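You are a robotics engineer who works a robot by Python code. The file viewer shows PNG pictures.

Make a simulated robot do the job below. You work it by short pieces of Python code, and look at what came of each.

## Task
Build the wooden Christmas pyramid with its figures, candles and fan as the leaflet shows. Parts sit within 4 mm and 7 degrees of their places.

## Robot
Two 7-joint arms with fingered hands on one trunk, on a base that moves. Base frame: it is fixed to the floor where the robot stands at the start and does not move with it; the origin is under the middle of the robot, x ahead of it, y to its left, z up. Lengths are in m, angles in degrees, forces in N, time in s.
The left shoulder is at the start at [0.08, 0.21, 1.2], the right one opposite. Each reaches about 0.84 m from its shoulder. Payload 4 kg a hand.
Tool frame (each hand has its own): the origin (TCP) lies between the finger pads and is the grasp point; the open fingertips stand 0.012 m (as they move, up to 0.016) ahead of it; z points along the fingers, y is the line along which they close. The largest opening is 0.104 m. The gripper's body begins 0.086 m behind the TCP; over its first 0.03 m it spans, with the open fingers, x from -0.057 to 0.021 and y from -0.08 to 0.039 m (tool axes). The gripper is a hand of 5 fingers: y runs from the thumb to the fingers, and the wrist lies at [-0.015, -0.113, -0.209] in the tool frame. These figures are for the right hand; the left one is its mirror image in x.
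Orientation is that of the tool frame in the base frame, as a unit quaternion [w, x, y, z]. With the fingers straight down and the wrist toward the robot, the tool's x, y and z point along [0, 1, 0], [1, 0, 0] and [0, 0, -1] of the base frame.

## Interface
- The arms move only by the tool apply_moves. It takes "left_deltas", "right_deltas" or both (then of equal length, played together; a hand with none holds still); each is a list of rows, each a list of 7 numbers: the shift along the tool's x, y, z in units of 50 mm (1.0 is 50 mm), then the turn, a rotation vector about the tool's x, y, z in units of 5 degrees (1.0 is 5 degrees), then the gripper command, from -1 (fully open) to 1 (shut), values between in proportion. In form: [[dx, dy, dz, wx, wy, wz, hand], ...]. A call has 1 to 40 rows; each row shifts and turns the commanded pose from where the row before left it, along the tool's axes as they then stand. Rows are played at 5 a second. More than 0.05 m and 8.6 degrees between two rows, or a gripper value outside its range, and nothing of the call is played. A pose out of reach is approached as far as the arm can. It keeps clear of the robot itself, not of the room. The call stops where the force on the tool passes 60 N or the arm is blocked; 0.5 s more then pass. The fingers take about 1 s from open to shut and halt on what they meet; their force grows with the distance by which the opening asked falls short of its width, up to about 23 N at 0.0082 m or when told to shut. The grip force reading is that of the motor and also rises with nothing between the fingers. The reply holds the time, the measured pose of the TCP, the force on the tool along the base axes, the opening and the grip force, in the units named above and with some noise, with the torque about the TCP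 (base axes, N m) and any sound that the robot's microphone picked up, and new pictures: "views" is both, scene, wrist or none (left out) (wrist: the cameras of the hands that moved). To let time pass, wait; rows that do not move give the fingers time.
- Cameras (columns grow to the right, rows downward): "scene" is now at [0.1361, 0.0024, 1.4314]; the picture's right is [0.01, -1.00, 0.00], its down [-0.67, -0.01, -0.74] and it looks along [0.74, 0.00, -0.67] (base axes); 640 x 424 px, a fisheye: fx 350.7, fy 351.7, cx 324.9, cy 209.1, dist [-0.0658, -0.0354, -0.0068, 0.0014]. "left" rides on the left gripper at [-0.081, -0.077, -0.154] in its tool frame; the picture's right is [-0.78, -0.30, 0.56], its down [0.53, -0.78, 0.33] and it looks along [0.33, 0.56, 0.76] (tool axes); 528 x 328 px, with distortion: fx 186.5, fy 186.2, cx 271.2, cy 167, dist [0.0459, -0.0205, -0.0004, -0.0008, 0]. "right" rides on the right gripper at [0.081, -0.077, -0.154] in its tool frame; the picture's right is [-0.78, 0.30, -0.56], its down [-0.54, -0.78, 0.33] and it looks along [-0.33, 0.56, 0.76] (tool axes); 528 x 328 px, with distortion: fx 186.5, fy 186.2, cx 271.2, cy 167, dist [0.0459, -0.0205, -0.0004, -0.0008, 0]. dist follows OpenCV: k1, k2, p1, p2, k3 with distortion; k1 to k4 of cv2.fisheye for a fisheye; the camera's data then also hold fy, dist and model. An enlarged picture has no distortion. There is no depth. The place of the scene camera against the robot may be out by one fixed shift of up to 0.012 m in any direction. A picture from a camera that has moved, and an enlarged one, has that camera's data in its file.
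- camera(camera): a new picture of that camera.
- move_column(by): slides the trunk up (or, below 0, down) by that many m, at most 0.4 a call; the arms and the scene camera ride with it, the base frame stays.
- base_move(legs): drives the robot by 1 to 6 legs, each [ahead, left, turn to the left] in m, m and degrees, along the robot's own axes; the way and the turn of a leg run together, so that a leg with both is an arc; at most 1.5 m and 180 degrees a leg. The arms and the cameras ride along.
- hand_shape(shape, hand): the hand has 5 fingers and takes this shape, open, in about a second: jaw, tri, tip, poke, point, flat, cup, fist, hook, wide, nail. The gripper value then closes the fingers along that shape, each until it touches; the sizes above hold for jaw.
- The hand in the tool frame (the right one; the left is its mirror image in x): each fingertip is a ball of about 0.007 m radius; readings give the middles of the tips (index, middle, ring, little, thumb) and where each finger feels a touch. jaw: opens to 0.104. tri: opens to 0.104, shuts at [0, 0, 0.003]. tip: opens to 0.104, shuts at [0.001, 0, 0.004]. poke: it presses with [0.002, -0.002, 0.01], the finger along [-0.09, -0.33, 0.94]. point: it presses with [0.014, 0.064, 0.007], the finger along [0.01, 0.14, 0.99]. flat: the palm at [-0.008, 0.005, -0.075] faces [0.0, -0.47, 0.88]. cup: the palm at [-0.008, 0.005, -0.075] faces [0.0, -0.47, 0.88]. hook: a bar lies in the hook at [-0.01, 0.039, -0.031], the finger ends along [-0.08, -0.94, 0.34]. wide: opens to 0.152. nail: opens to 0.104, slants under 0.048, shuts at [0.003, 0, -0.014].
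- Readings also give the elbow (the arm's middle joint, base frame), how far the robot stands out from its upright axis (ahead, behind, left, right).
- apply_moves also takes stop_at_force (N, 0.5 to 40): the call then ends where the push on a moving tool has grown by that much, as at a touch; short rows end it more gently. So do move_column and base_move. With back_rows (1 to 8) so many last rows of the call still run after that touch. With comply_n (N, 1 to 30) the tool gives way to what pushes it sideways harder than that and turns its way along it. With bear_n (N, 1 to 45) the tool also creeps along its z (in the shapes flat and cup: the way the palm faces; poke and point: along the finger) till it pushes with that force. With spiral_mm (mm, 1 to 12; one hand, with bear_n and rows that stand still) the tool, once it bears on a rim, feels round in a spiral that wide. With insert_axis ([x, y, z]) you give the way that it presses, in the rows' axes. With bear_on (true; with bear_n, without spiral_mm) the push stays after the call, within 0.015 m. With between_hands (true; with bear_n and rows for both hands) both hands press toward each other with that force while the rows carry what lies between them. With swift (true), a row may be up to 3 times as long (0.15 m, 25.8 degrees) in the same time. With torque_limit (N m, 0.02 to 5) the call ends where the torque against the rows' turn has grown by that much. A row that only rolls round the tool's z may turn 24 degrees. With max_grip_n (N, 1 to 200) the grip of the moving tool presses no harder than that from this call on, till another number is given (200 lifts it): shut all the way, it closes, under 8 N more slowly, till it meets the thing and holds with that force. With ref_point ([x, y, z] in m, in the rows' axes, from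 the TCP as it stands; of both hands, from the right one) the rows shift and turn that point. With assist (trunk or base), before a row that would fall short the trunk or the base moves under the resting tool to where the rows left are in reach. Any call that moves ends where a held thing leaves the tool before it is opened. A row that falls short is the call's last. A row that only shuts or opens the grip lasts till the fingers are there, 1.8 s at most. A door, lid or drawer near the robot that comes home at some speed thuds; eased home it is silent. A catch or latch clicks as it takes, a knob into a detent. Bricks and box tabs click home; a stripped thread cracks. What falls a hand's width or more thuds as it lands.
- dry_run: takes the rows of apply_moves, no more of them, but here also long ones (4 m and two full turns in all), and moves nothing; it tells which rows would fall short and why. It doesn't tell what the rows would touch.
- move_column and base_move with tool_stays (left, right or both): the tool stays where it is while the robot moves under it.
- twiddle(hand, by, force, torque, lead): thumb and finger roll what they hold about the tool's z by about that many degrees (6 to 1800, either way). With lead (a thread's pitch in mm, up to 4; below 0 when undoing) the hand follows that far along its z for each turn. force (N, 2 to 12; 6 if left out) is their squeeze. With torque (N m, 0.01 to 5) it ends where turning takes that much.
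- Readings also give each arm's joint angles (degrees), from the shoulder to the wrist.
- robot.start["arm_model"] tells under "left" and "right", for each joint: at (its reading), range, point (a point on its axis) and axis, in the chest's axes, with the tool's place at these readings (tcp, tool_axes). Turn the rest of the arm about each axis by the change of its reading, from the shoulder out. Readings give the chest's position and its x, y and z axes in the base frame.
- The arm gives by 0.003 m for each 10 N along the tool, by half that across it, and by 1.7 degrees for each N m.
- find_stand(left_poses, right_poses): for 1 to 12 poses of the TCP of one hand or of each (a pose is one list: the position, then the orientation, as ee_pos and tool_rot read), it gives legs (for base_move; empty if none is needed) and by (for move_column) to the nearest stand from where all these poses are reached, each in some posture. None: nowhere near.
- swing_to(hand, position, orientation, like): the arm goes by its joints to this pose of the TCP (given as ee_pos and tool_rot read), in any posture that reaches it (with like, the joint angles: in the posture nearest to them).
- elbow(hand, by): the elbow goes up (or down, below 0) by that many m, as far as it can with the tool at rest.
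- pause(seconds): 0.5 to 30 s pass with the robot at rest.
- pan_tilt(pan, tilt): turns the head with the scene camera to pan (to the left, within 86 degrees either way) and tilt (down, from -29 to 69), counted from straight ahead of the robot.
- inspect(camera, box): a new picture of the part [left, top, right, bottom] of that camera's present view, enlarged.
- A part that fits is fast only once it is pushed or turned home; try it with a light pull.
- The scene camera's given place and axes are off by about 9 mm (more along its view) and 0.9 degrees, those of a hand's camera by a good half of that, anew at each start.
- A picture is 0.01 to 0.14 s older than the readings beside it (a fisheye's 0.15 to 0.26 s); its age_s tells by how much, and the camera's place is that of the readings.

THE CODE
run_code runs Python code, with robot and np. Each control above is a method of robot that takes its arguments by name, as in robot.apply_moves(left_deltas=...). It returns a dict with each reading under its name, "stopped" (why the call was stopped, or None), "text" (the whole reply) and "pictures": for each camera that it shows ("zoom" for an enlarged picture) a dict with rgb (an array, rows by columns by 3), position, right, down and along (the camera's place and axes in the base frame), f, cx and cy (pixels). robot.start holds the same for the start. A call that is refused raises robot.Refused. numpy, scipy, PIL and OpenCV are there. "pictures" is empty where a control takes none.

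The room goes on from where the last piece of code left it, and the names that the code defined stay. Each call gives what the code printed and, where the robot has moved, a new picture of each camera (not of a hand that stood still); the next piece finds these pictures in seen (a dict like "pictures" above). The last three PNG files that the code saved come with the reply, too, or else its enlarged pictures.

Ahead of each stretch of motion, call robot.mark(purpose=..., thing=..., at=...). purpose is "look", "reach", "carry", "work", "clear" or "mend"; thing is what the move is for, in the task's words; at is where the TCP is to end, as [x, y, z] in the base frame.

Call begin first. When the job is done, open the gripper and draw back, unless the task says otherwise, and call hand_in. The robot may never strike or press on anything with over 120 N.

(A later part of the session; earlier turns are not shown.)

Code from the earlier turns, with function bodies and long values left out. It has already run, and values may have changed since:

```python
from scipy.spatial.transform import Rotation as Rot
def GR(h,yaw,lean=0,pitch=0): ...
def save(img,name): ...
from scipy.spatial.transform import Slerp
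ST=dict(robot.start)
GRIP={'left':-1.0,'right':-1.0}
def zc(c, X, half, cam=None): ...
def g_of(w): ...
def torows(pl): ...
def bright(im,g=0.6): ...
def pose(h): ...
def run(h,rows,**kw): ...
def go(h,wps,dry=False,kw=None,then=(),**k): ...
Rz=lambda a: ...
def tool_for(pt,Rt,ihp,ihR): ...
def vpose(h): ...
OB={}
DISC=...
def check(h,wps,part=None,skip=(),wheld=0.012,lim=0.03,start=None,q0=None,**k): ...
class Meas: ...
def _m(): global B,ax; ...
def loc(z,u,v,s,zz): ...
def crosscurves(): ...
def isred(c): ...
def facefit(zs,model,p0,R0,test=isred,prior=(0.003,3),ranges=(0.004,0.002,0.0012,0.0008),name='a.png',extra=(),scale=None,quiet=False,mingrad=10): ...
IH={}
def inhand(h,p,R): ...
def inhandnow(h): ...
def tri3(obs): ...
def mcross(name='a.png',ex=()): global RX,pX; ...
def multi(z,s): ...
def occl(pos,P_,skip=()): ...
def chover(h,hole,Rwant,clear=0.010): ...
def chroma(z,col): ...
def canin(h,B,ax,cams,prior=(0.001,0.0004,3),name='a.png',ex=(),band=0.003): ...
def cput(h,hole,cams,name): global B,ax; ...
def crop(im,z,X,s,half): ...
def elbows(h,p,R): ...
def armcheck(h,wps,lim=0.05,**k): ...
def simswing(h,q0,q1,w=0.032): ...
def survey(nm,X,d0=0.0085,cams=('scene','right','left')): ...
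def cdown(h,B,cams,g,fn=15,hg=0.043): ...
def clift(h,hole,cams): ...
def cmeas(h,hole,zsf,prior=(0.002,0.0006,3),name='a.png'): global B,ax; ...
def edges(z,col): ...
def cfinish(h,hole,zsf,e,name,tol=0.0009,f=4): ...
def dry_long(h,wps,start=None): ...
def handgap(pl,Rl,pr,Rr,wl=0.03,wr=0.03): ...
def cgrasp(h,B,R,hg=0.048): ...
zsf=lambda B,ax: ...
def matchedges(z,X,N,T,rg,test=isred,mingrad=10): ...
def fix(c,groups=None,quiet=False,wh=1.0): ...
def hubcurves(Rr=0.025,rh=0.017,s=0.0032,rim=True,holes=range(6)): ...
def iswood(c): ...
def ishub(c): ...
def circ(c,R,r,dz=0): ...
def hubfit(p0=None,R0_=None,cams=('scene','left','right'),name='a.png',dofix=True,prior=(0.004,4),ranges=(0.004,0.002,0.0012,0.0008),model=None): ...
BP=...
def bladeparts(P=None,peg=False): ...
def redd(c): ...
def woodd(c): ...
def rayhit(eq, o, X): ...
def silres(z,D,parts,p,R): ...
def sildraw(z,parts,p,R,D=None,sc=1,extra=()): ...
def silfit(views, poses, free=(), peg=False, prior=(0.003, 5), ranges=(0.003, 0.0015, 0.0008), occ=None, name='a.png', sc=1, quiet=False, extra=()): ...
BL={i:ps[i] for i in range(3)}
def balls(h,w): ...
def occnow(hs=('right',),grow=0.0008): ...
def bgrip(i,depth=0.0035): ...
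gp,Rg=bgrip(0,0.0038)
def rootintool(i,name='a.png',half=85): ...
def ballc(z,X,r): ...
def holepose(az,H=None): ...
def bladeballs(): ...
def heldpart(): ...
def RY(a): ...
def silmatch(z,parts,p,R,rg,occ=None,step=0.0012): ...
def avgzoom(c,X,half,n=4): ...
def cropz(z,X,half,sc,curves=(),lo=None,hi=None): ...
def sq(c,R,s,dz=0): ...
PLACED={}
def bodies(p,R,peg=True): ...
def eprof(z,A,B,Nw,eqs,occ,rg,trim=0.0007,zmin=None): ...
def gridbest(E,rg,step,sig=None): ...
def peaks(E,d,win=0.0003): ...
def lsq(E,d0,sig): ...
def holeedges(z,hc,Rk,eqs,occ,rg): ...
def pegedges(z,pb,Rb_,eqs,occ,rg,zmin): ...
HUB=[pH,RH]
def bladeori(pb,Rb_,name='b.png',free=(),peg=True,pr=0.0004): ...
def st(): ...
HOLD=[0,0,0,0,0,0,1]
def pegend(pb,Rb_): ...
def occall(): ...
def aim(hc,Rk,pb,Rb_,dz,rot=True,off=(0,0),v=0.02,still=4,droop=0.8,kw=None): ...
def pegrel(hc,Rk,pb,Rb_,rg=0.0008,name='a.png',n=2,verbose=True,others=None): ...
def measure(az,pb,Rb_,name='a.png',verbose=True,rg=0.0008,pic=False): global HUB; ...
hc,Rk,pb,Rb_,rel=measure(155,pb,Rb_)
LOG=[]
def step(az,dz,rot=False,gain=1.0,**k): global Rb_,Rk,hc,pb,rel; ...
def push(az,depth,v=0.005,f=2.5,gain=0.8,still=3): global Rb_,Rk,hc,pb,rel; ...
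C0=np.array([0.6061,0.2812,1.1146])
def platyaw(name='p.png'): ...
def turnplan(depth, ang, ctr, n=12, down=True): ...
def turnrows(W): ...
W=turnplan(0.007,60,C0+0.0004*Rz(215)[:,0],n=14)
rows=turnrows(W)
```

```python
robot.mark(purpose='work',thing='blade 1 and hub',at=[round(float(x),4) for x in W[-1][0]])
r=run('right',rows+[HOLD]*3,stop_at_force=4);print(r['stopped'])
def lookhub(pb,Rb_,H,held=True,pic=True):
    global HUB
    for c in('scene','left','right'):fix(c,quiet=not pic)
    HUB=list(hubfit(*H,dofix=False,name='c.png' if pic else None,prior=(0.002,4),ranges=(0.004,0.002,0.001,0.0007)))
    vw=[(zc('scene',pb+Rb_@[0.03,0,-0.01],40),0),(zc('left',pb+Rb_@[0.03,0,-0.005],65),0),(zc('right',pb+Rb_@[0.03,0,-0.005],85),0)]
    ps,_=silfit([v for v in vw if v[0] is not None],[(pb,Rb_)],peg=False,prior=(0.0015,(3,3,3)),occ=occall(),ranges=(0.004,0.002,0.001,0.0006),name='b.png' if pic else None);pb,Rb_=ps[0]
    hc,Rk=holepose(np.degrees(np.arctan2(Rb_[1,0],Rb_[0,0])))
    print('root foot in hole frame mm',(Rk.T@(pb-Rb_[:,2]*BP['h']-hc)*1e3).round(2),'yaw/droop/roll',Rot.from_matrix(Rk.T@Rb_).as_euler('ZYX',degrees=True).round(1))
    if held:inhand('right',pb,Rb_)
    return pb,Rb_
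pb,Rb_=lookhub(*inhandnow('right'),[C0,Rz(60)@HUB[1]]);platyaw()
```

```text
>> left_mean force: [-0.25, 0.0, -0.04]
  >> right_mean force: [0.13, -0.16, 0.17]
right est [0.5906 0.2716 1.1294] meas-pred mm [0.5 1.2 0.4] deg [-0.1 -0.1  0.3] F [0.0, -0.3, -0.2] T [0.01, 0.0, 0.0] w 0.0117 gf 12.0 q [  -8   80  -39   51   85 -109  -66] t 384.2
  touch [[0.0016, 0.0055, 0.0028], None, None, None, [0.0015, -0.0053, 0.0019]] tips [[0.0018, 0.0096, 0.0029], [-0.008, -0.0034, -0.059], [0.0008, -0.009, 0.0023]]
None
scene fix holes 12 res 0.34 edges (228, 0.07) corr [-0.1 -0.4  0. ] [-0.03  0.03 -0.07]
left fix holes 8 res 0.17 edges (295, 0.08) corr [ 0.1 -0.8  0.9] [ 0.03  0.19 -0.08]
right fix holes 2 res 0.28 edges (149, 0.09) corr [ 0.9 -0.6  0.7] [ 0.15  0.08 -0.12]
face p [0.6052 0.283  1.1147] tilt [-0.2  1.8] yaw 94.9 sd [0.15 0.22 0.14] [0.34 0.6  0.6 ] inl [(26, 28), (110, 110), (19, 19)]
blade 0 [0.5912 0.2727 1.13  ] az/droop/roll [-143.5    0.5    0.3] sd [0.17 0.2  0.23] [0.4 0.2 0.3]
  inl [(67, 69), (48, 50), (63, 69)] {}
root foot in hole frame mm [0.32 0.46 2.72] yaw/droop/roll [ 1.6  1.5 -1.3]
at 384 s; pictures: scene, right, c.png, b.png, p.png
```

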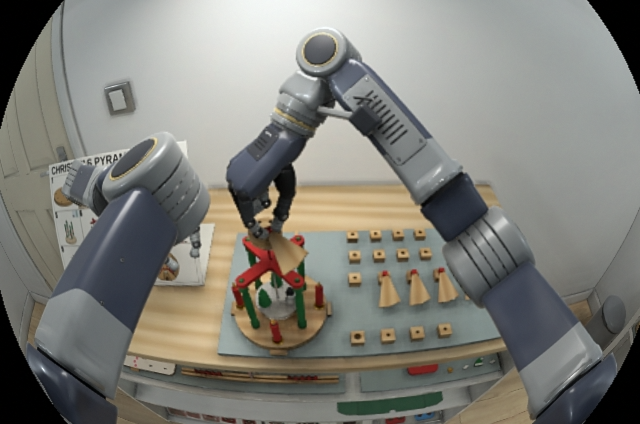

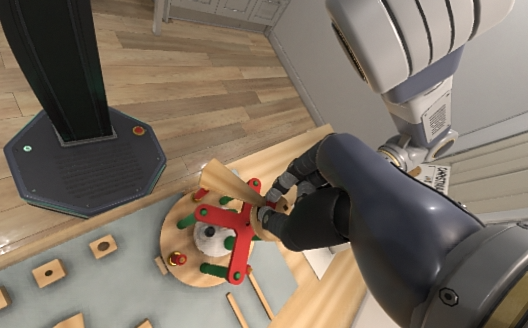

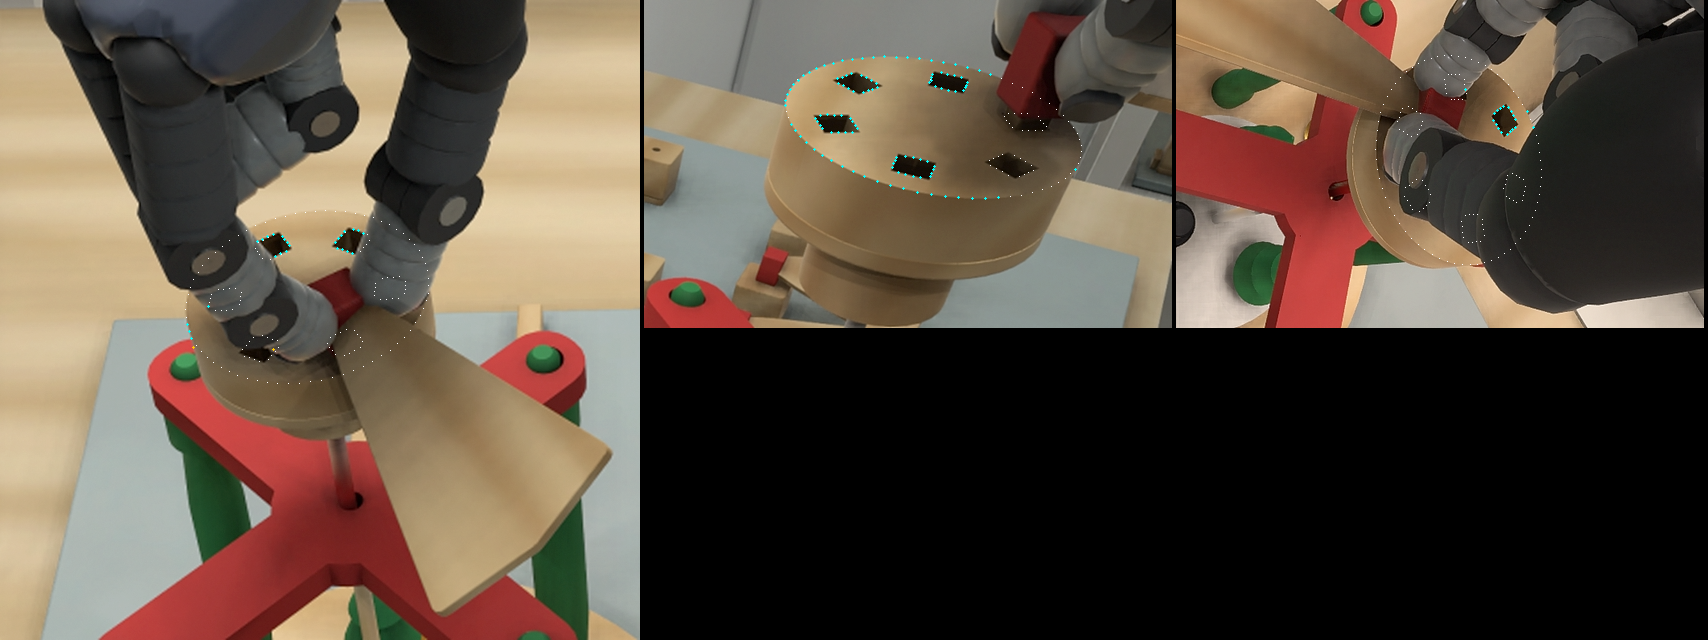

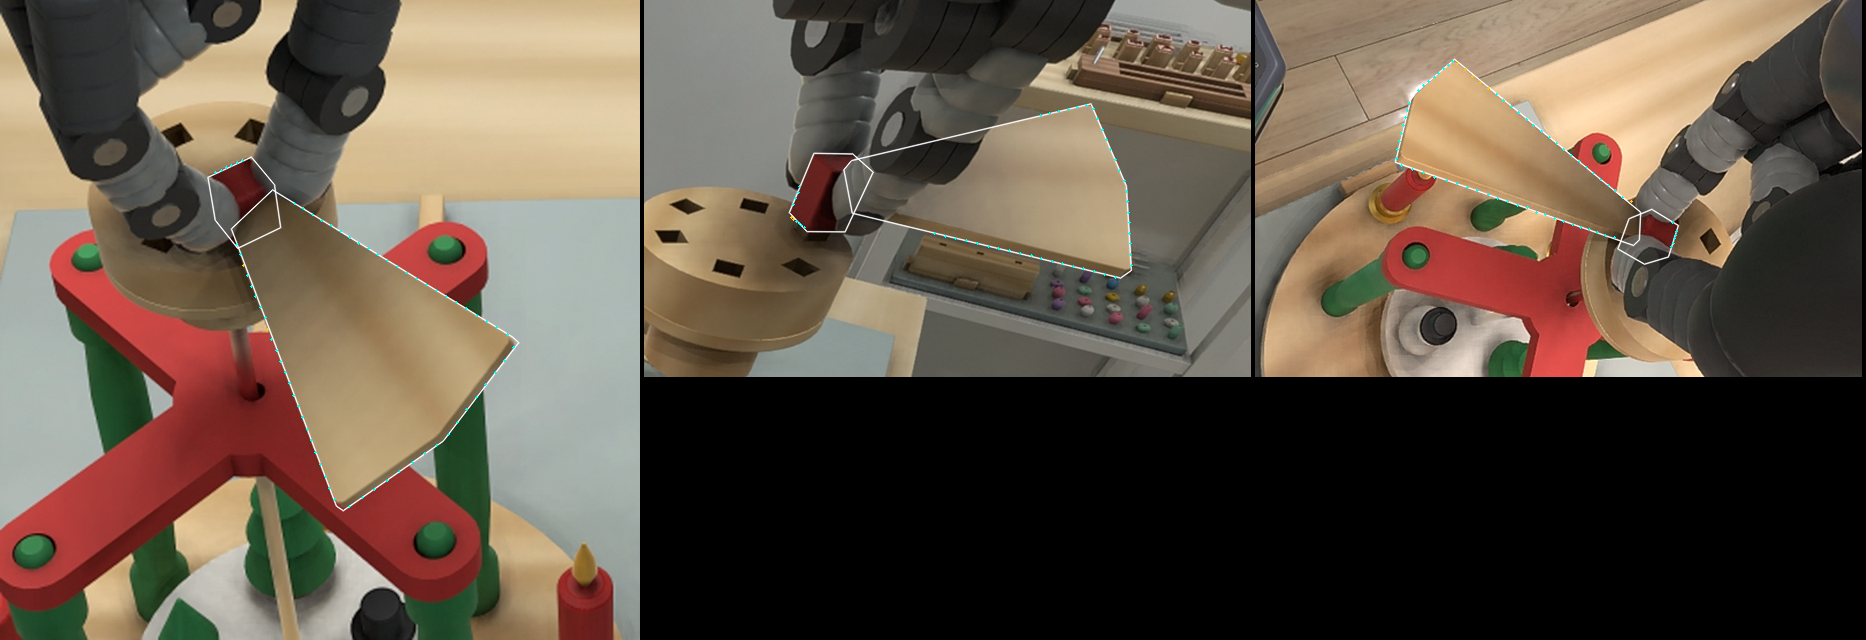

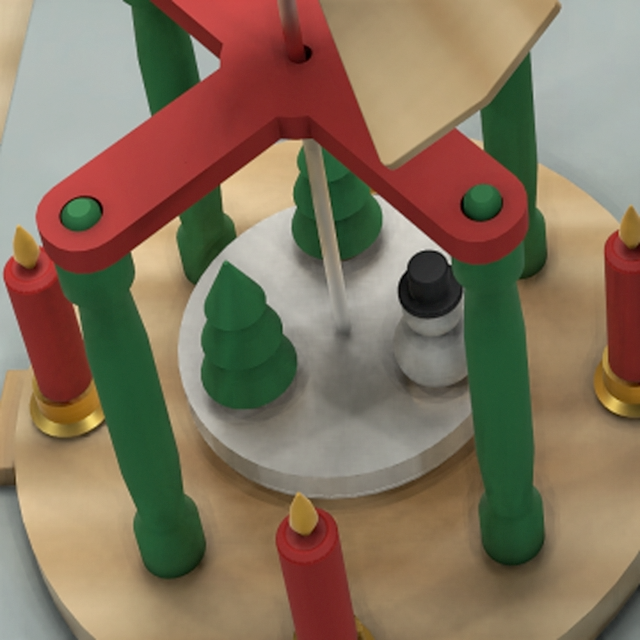

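```python
p,R=pose('right')
robot.mark(purpose='carry',thing='blade 1',at=[round(float(x),4) for x in p+[0,-0.0018,-0.0022]])
r=go('right',[(p+[0.0001,-0.0018,-0.0022],None,1)],v=0.006,kw=dict(stop_at_force=2.5),then=[HOLD]);print(r['stopped'])
pb,Rb_=inhandnow('right')
robot.mark(purpose='clear',thing='blade 1',at=[round(float(x),4) for x in p+[0,0,0.03]])
r=run('right',[[0,0,0,0,0,0,g_of(0.018)]]*3)
pb,Rb_=lookhub(pb,Rb_,[HUB[0]+[0,-0.002,0],HUB[1]],held=False)
```

```text
right est [0.5905 0.27   1.1271] meas-pred mm [-0.6  0.6 -0.1] deg [-0.1  0.   0.2] F [-0.1, 0.7, -0.2] T [0.02, 0.02, 0.0] w 0.0117 gf 12.0 q [  -8   79  -39   52   84 -110  -66] t 385.4
  touch [[0.0009, 0.0054, 0.0031], None, None, None, [0.0014, -0.0047, 0.0022]] tips [[0.0018, 0.0096, 0.0029], [-0.008, -0.0034, -0.059], [0.0008, -0.009, 0.0023]]
None
  >> left_mean force: [0.06, 0.04, 0.08]
  >> right_mean force: [0.09, 0.23, -0.01]
right est [0.5904 0.2702 1.1271] meas-pred mm [-0.3  0.4 -0.1] deg [-0.   0.   0.1] F [0.4, -0.5, -1.0] T [0.0, -0.01, 0.01] w 0.0163 gf 0.1 q [  -8   79  -39   52   84 -110  -66] t 387.1
scene fix holes 12 res 0.34 edges (222, 0.07) corr [-0.  -0.4 -0.1] [-0.03  0.03 -0.07]
left fix holes 8 res 0.18 edges (278, 0.08) corr [ 0.1 -0.7  0.9] [ 0.03  0.19 -0.08]
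right fix holes 2 res 0.29 edges (133, 0.08) corr [0.4 0.7 0.4] [-0.02  0.12 -0.07]
face p [0.6049 0.2795 1.1147] tilt [-2.3 -1.3] yaw 95.0 sd [0.16 0.21 0.16] [0.4  0.68 0.61] inl [(37, 39), (89, 90), (20, 22)]
blade 0 [0.5899 0.2688 1.1268] az/droop/roll [-144.7    5.1    0.4] sd [0.14 0.16 0.16] [0.4 0.2 0.2]
  inl [(75, 76), (63, 63), (79, 83)] {}
root foot in hole frame mm [0.35 0.21 0.57] yaw/droop/roll [0.3 2.5 0.1]
at 387 s; pictures: scene, right, c.png, b.png
```

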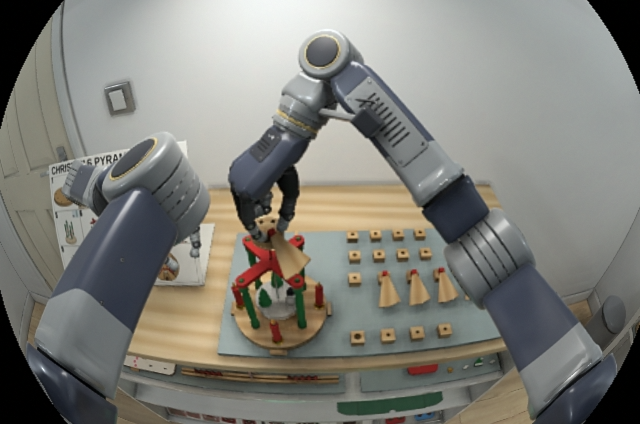

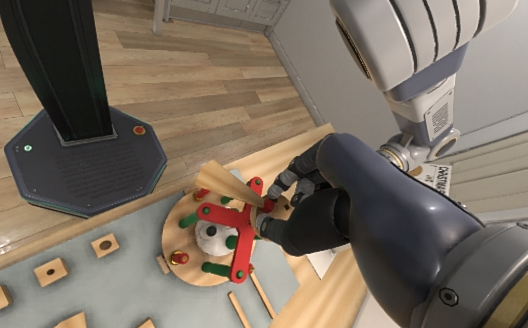

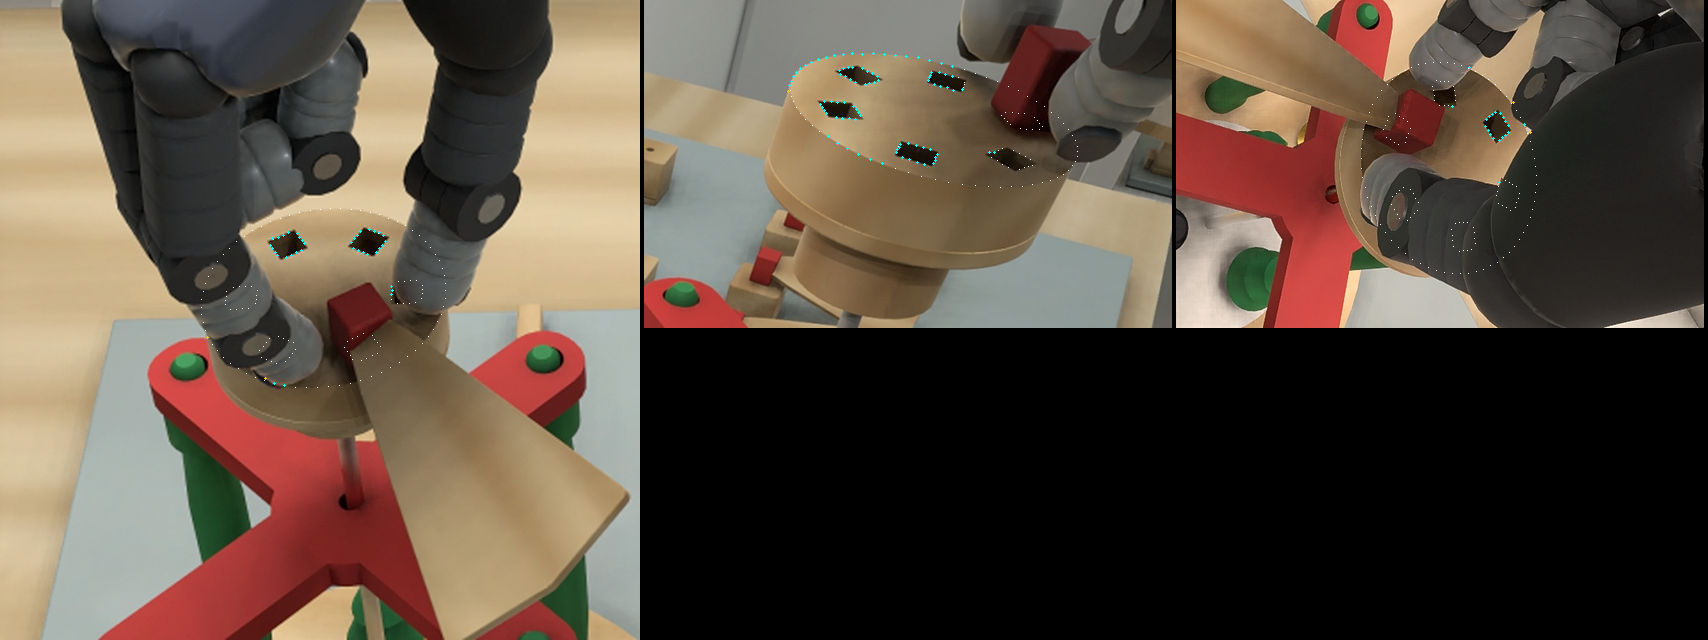

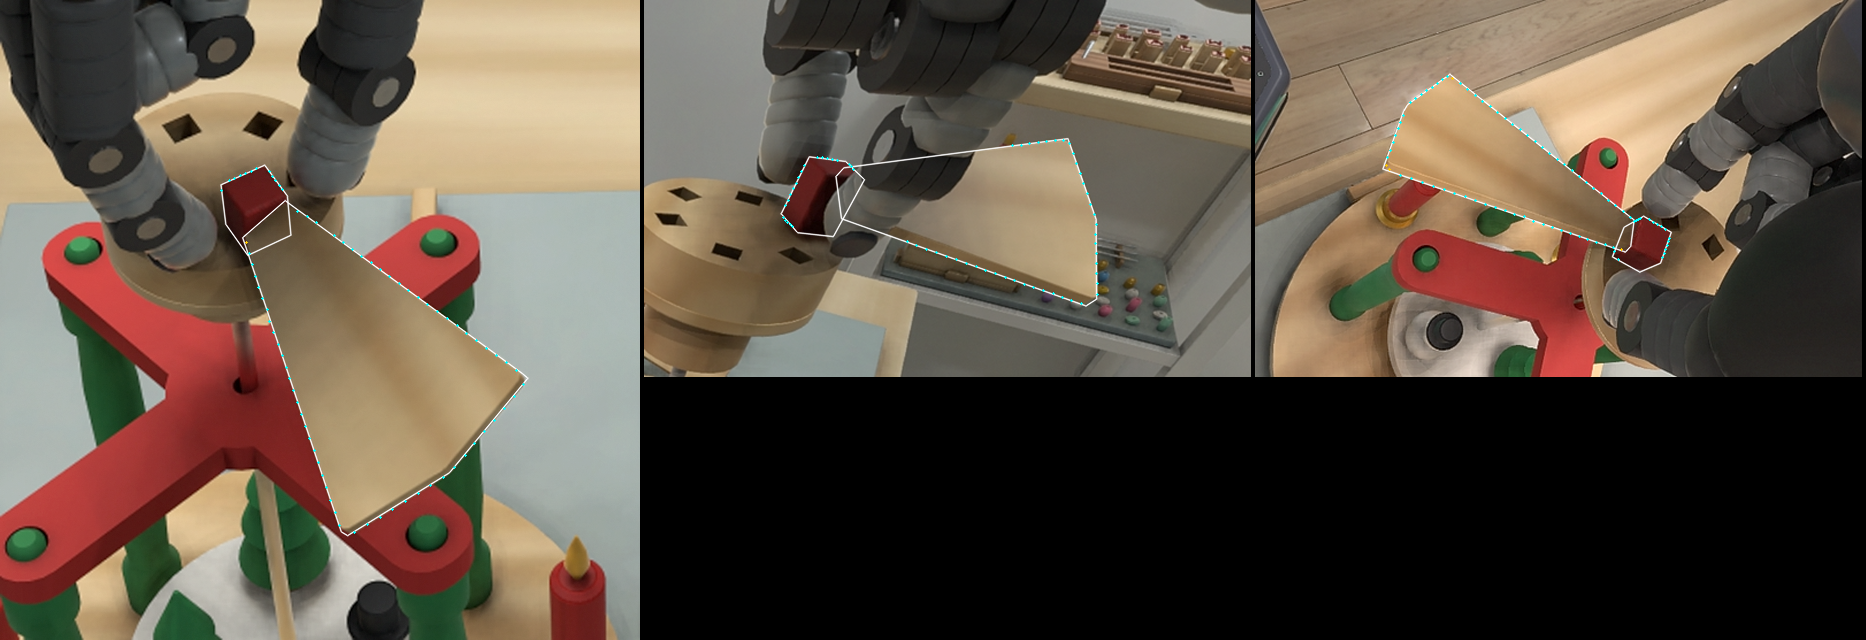

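```python
def setplaced(L):
    PLACED.clear()
    for k in[k for k in OB if k.startswith('fan')]:OB.pop(k)
    c,s=np.cos(BP['pitch']),np.sin(BP['pitch'])
    for i,(p_,R_) in enumerate(L):
        PLACED[i]=(p_,R_);OB[f'fan{i}r']=(p_+R_@[0,0,-0.005],p_+R_@[0,0,-0.008],0.0055)
        for j,f in enumerate((-1,0,1)):OB[f'fan{i}{"lmh"[j]}']=(p_+R_@[BP['a'],f*0.0045*c,BP['z0']+f*0.0045*s],p_+R_@[0.071,f*0.021*c,BP['z0']+f*0.021*s],0.0016)
    DISC['hub']=(HUB[0].copy(),0.025,1.0846,1.1146)
setplaced([(pb,Rb_)])
def bgrip(i,depth=0.0031,out=0.0006):
    pb,Rb_=BL[i];az=np.degrees(np.arctan2(Rb_[1,0],Rb_[0,0]));Rg=GR('right',az-90,0)
    return pb+Rb_@[out,0,-depth]-Rg@np.array([0.0005,-0.0003,0.0030]),Rg
def toblade(i,dry=False,rise=0.042):
    global gp,Rg
    p,R=pose('right');gp,Rg=bgrip(i);g0=GRIP['right'];g1=g_of(0.022)
    mid=np.array([0.655,0.5*(0.14+gp[1])+0.015,1.15])
    wps=[(p+[0,0,rise],None,g0,0.09),(mid,Rg,g1),(gp+[0,0,0.07],Rg,g1),(gp+[0,0,0.009],Rg,g1,0.10)]
    check('right',wps,v=0.2,blend=0.05,skip=(f'bl{i}',),lim=0.035)
    if dry:return go('right',wps,v=0.2,blend=0.05,dry=True)
    robot.mark(purpose='reach',thing=f'blade {i+1}',at=[round(float(x),4) for x in gp])
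    r=go('right',wps,v=0.2,blend=0.05,then=[[0,0,0,0,0,0,g1]]*3);print(r['stopped'])
    fix('scene',quiet=True);return rootintool(i)
_=toblade(1,dry=True)
```

```text
clear mm (row,ball): {'fan0r': (3, 1, 16), 'fan0h': (4, 1, 16), 'hub': (6, 1, 16), 'fan0l': (7, 1, 0), 'fan0m': (8, 1, 16), 'bl2': (19, 15, 17), 'mat': (26, 15, 0), 'rod': (28, 1, 16)} q end [ 19.  55. -42.  55.  70. -91. -74.]
15 rows: every row is in reach
at 387 s; pictures: scene
```

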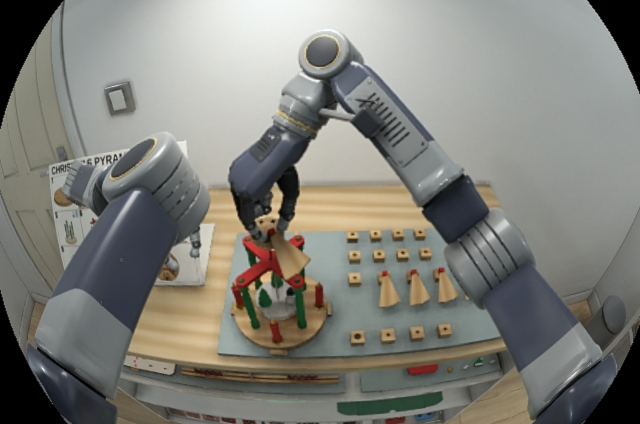

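```python
b_,TW=toblade(1)
fix('left',quiet=True)
def fanfit(name='b.png',cams=('scene','left'),hubname=None):
    global HUB
    H=hubfit(*HUB,cams=cams,dofix=False,name=hubname,prior=(0.002,6),ranges=(0.004,0.002,0.001,0.0007));d=H[1]@HUB[1].T;L=[]
    for i,(p_,R_) in list(PLACED.items()):
        p_,R_=H[0]+d@(p_-HUB[0]),d@R_;X,r=occnow(hs=('right','left'));Xb,rb=bladeballs()
        for j,(p2,R2) in PLACED.items():
            if j!=i:X=np.vstack([X,H[0]+d@(p2-HUB[0])+Xb@(d@R2).T]);r=np.r_[r,rb+0.001]
        vw=[(zc(c,p_+R_@[0.03,0,-0.006],{'scene':40,'left':75,'right':85}[c]),0) for c in cams]
        ps,_=silfit([v for v in vw if v[0] is not None],[(p_,R_)],prior=(0.0015,(2,2,2)),occ=(X,r),ranges=(0.003,0.0015,0.0007),name=name if i==len(PLACED)-1 else None,quiet=True);p_,R_=ps[0];L.append((p_,R_))
        az=np.degrees(np.arctan2(R_[1,0],R_[0,0]));hc,Rk=holepose(az,H)
        print(f' blade {i+1} az {az%360:.1f} foot in hole mm',(Rk.T@(p_-R_[:,2]*BP['h']-hc)*1e3).round(1),'yaw/droop/roll',Rot.from_matrix(Rk.T@R_).as_euler('ZYX',degrees=True).round(1))
    HUB=list(H);setplaced(L)
fanfit()
```

```text
clear mm (row,ball): {'fan0r': (3, 1, 16), 'fan0h': (4, 1, 16), 'hub': (6, 1, 16), 'fan0l': (7, 1, 0), 'fan0m': (8, 1, 16), 'bl2': (19, 15, 17), 'mat': (26, 15, 0), 'rod': (28, 1, 16)} q end [ 19.  55. -42.  55.  70. -91. -74.]
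  >> left_mean force: [0.14, -0.12, -0.28]
  >> right_mean force: [-0.23, 0.02, -0.14]
right est [0.6802 0.0798 0.9325] meas-pred mm [ 1.3 -0.2  1.1] deg [0.2 0.1 0. ] F [-0.3, -0.1, -0.1] T [0.0, -0.02, 0.03] w 0.0197 gf 0.0 q [ 23  58 -49  57  76 -89 -73] t 391.5
None
blade 0 [0.6791 0.0797 0.9232] az/droop/roll [-177.2    2.8    0.2] sd [0.15 0.14 0.29] [0.5 0.4 0.2]
  inl [(85, 88), (78, 84)] {}
tips in blade frame mm [[-2.0, -20.5, 7.2], [-2.9, 15.6, 6.8]]
face p [0.605  0.2795 1.1146] tilt [-2.4 -1.3] yaw 95.0 sd [0.12 0.14 0.09] [0.31 0.35 0.48] inl [(105, 105), (141, 142)]
 blade 1 az 215.3 foot in hole mm [0.3 0.1 0.8] yaw/droop/roll [0.3 2.6 0.1]
at 392 s; pictures: scene, right, a.png, b.png
```

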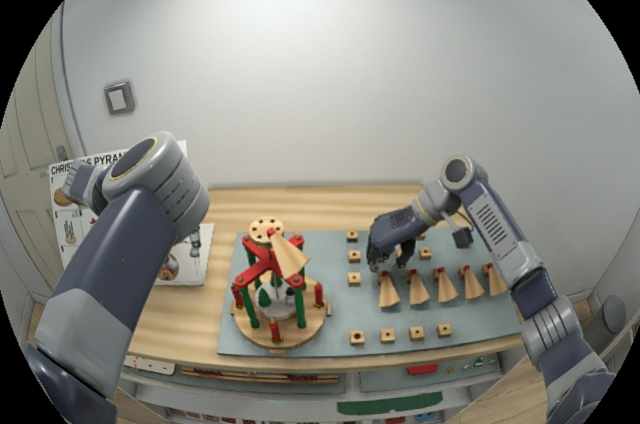

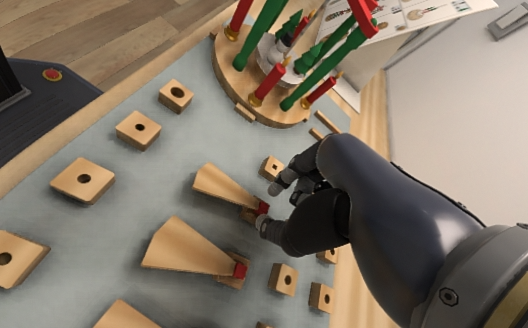

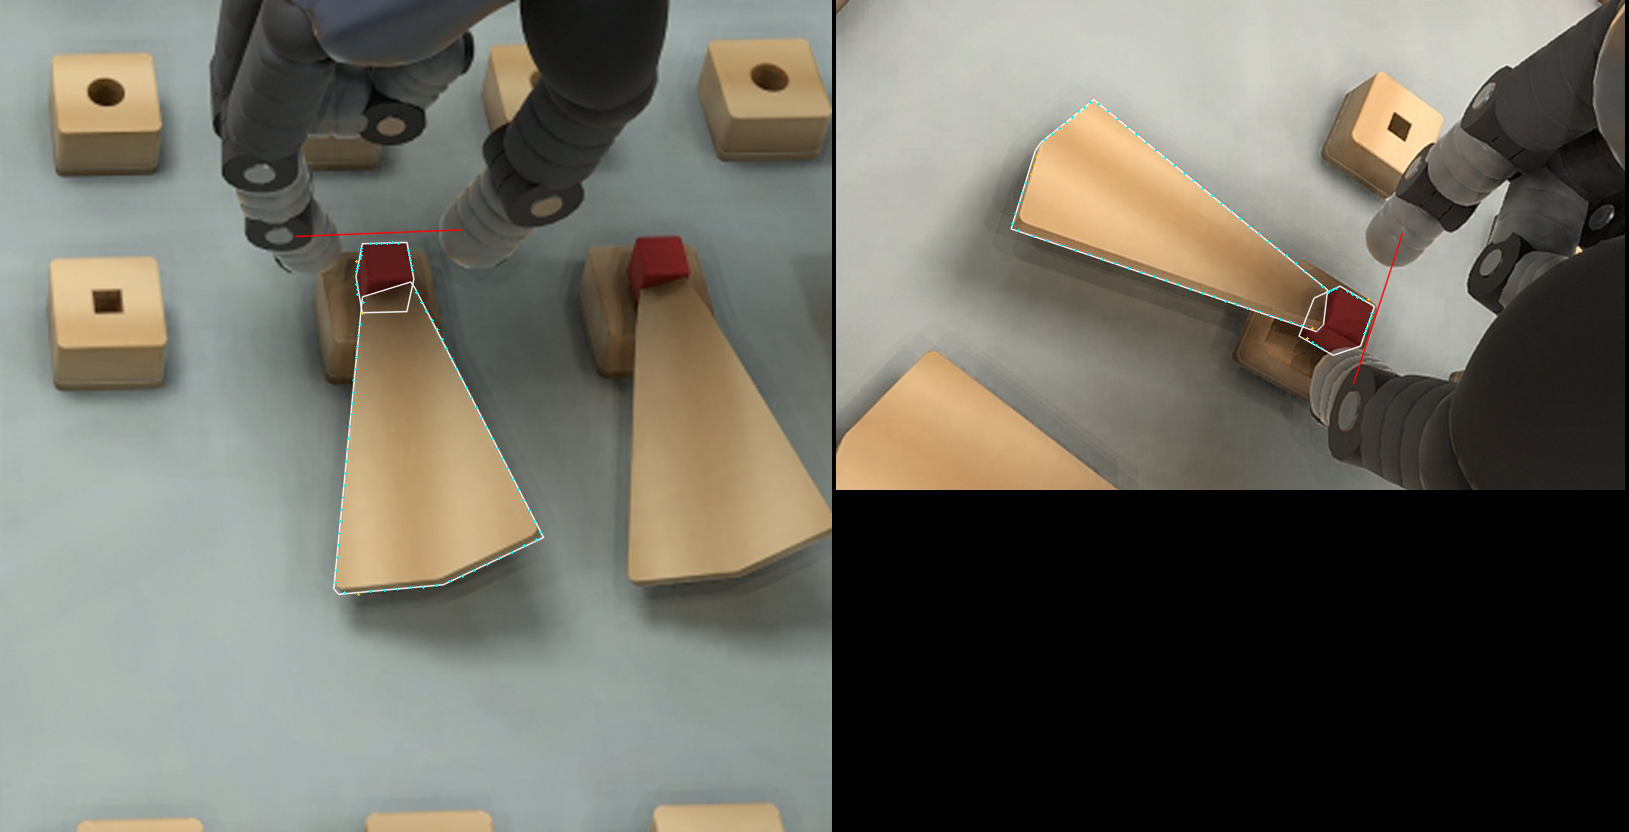

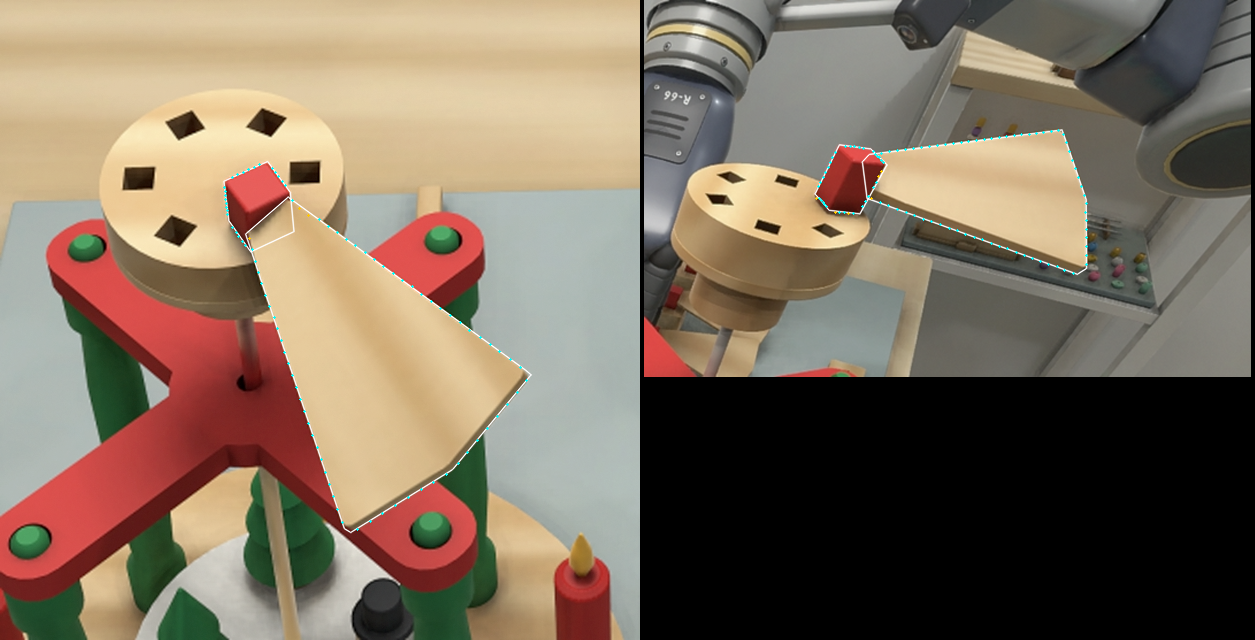

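```python
def pick(i,b_,TW,tgt=(0.0004,-0.0003,-0.0031)):
    pb_,Rr=b_;BL[i]=b_;p,R=pose('right');d=Rr@np.array(tgt)-(TW.mean(0)-pb_)
    r=go('right',[(p+[d[0],d[1],d[2]*0.5],Rg,g_of(0.020)),(p+d,Rg,g_of(0.017))],v=0.025,blend=0.003,kw=dict(stop_at_force=4),then=[[0,0,0,0,0,0,g_of(0.016)]])
    if r['stopped']:print(r['stopped']);return
    b_,TW=rootintool(i,name=None);pb_,Rr=b_;e=np.array(tgt)+[0.0005,0,0]-Rr.T@(TW.mean(0)-pb_);print('left to correct',(e*1e3).round(1))
    if np.abs(e).max()>0.0025:return
    e=np.where(np.abs(e)>0.0005,e*0.8,0);dt=pose('right')[1].T@(Rr@e)/0.05
    r=run('right',[list(dt)+[0,0,0,g_of(0.012)],[0,0,0,0,0,0,g_of(0.007)],HOLD,HOLD],max_grip_n=12)
    b_,TW=rootintool(i);inhand('right',*b_);OB.pop(f'bl{i}',None);return b_
b2=pick(1,b_,TW)
```

```text
right est [0.678  0.0771 0.9222] meas-pred mm [ 0.1 -1.  -0.1] deg [-0.2 -0.1  0. ] F [-0.5, -0.1, 0.3] T [-0.02, -0.01, 0.01] w 0.0161 gf 0.0 q [ 23  56 -50  57  75 -88 -74] t 392.9
blade 0 [0.6791 0.0795 0.9234] az/droop/roll [-177.2    2.9    0. ] sd [0.14 0.15 0.28] [0.5 0.4 0.2]
  inl [(80, 83), (85, 87)] {}
tips in blade frame mm [[2.0, -13.8, -5.4], [0.9, 16.8, -3.3]]
left to correct [-0.5 -1.8  1.2]
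  >> left_mean force: [0.06, 0.08, -0.09]
  >> right_mean force: [0.15, 0.73, 0.37]
right est [0.678  0.0789 0.9231] meas-pred mm [-0.9  0.6 -0.2] deg [-0.1 -0.1 -0. ] F [-0.6, 0.7, 0.3] T [0.02, -0.02, -0.02] w 0.011 gf 11.9 q [ 23  56 -50  57  75 -88 -73] t 394.4
  touch [[-0.0001, 0.0052, 0.0037], None, None, None, [-0.0002, -0.0052, 0.0019]] tips [[0.0012, 0.0091, 0.0039], [-0.0073, -0.0032, -0.0551], [-0.0002, -0.0103, 0.0024]]
blade 0 [0.6795 0.0798 0.9235] az/droop/roll [-175.9    2.2    0.2] sd [0.16 0.22 0.33] [0.5 0.4 0.3]
  inl [(66, 68), (67, 69)] {}
tips in blade frame mm [[1.8, -10.2, -3.6], [0.7, 9.2, -2.2]]
at 394 s; pictures: scene, right, a.png
```

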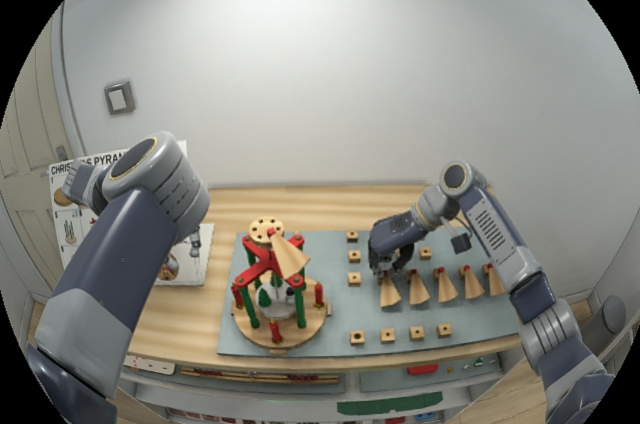

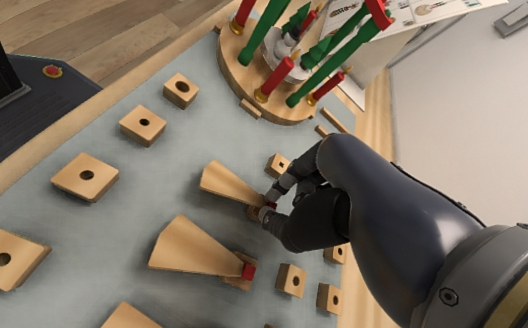

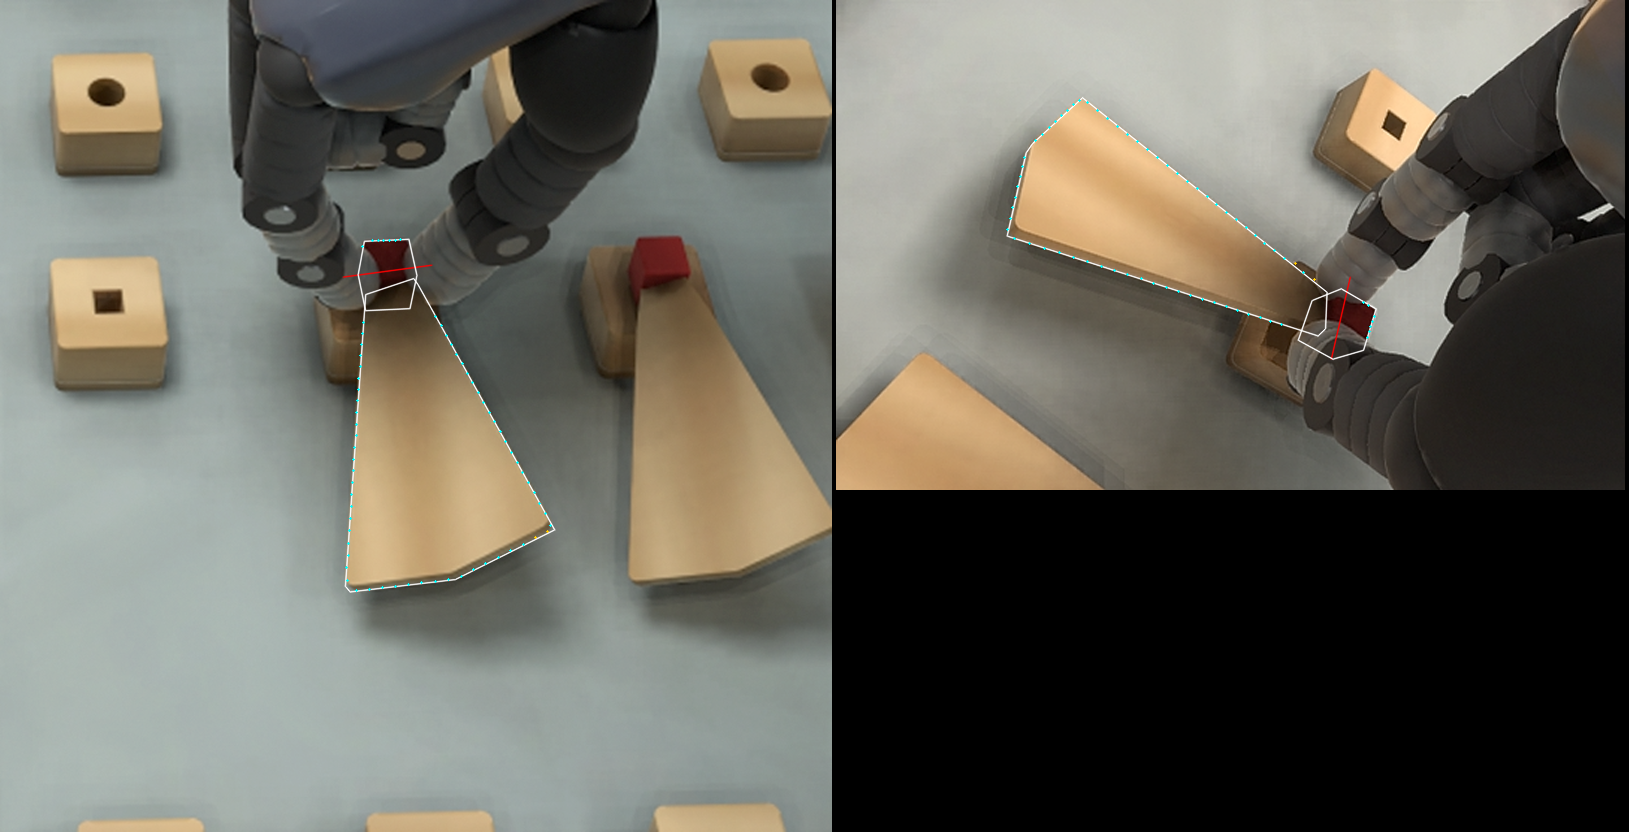

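```python
def carry(i,az=155,dry=False,hover=0.0055):
    global hc,Rk,pb,Rb_,rel
    hc,Rk=holepose(az);L=BP['h']+BP['pl'];Rt=Rk@RY(0.8)
    ph,Rh=tool_for(hc+Rk[:,2]*hover+Rt[:,2]*L,Rt,*IH['right']);p,R=pose('right');sl=Slerp([0,1],Rot.from_matrix([R,Rh]))
    ym=min(0.125,p[1]+0.6*(0.125-p[1])+0.015)
    wps=[(p+[0,0,0.014],None,1,0.035),(p+[0,0,0.06],None,1,0.12),(np.array([0.665,ym,1.155]),sl([0.15]).as_matrix()[0],1),(np.array([0.612,0.245,1.182]),sl([0.9]).as_matrix()[0],1),(ph+[0,0,0.026],Rh,1,0.12),(ph,Rh,1,0.05)]
    check('right',wps,part=heldpart(),v=0.2,blend=0.04,lim=0.025,wheld=0.007)
    if dry:return go('right',wps,v=0.2,blend=0.04,dry=True)
    robot.mark(purpose='carry',thing=f'blade {i+1}',at=[round(float(x),4) for x in ph-[0,0,hover+0.006]])
    r=go('right',wps,v=0.2,blend=0.04,then=[HOLD]*5);print(r['stopped'])
    fix('right',quiet=True);hc,Rk,pb,Rb_,rel=measure(az,*inhandnow('right'),pic=True)
_=carry(1,dry=True)
```

```text
clear mm (row,ball): {'hub': (4, 18, 45), 'mat': (7, 1, 45), 'fan0r': (7, 18, 16), 'fan0m': (12, 18, 16), 'fan0l': (12, 18, 16), 'fan0h': (12, 18, 16), 'bl2': (18, 1, 18), 'rod': (23, 18, 45)} q end [  3.  75. -51.  86.  64. -87.   5.]
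18 rows: every row is in reach
at 394 s; pictures: scene
```

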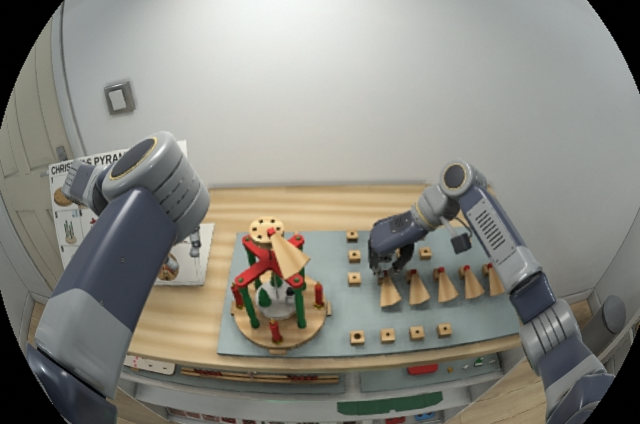

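```python
carry(1)
```

```text
clear mm (row,ball): {'hub': (4, 18, 45), 'mat': (7, 1, 45), 'fan0r': (7, 18, 16), 'fan0m': (12, 18, 16), 'fan0l': (12, 18, 16), 'fan0h': (12, 18, 16), 'bl2': (18, 1, 18), 'rod': (23, 18, 45)} q end [  3.  75. -51.  86.  64. -87.   5.]
  >> left_mean force: [0.03, -0.14, 0.13]
  >> right_mean force: [-0.01, 0.01, 0.01]
right est [0.5884 0.2875 1.1412] meas-pred mm [ 0.5 -0.  -1.6] deg [-0.  -0.2  0.1] F [-0.7, 0.7, 0.7] T [-0.02, 0.01, -0.02] w 0.0101 gf 11.8 q [  4  75 -51  88  63 -87   6] t 399.1
  touch [[0.0014, 0.0053, 0.0028], None, None, None, [0.0012, -0.0042, 0.002]] tips [[0.0012, 0.0091, 0.0039], [-0.0078, -0.0017, -0.0596], [0.0002, -0.0107, 0.0018]]
None
face p [0.6049 0.2793 1.1146] tilt [-2.5 -1.5] yaw 95.0 sd [0.14 0.15 0.11] [0.31 0.45 0.52] inl [(31, 32), (119, 120), (41, 45)]
blade 0 [0.5889 0.2868 1.1413] az/droop/roll [155.    3.7  -1.4] sd [0.11 0.19 0.12] [0.3 0.2 0.2]
  inl [(75, 75), (86, 102), (68, 72), (52, 58)] {}
  hole [ 0.03 -0.01 -0.09] s+x:0.05 s-y:0.11 s-x:0.06 s+y:-0.00 l+x:0.10 l-y:0.02 l-x:-0.02 l+y:0.02 r+x:-0.10 r-y:0.03 r+y:0.10
  peg  [ 0.14  0.06 -0.23] sb13:-0.00 sb23:0.05 sv22:-0.10 lv33:0.06 lb23:0.02 lb02:-0.04 lv00:0.20 rb23:0.02
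peg end in hole frame mm [-0.96 -0.94  4.54] sd [0.07 0.08 0.07] yaw/droop/roll [0.1 2.  1. ]
at 399 s; pictures: scene, right, c.png, b.png, a.png
```

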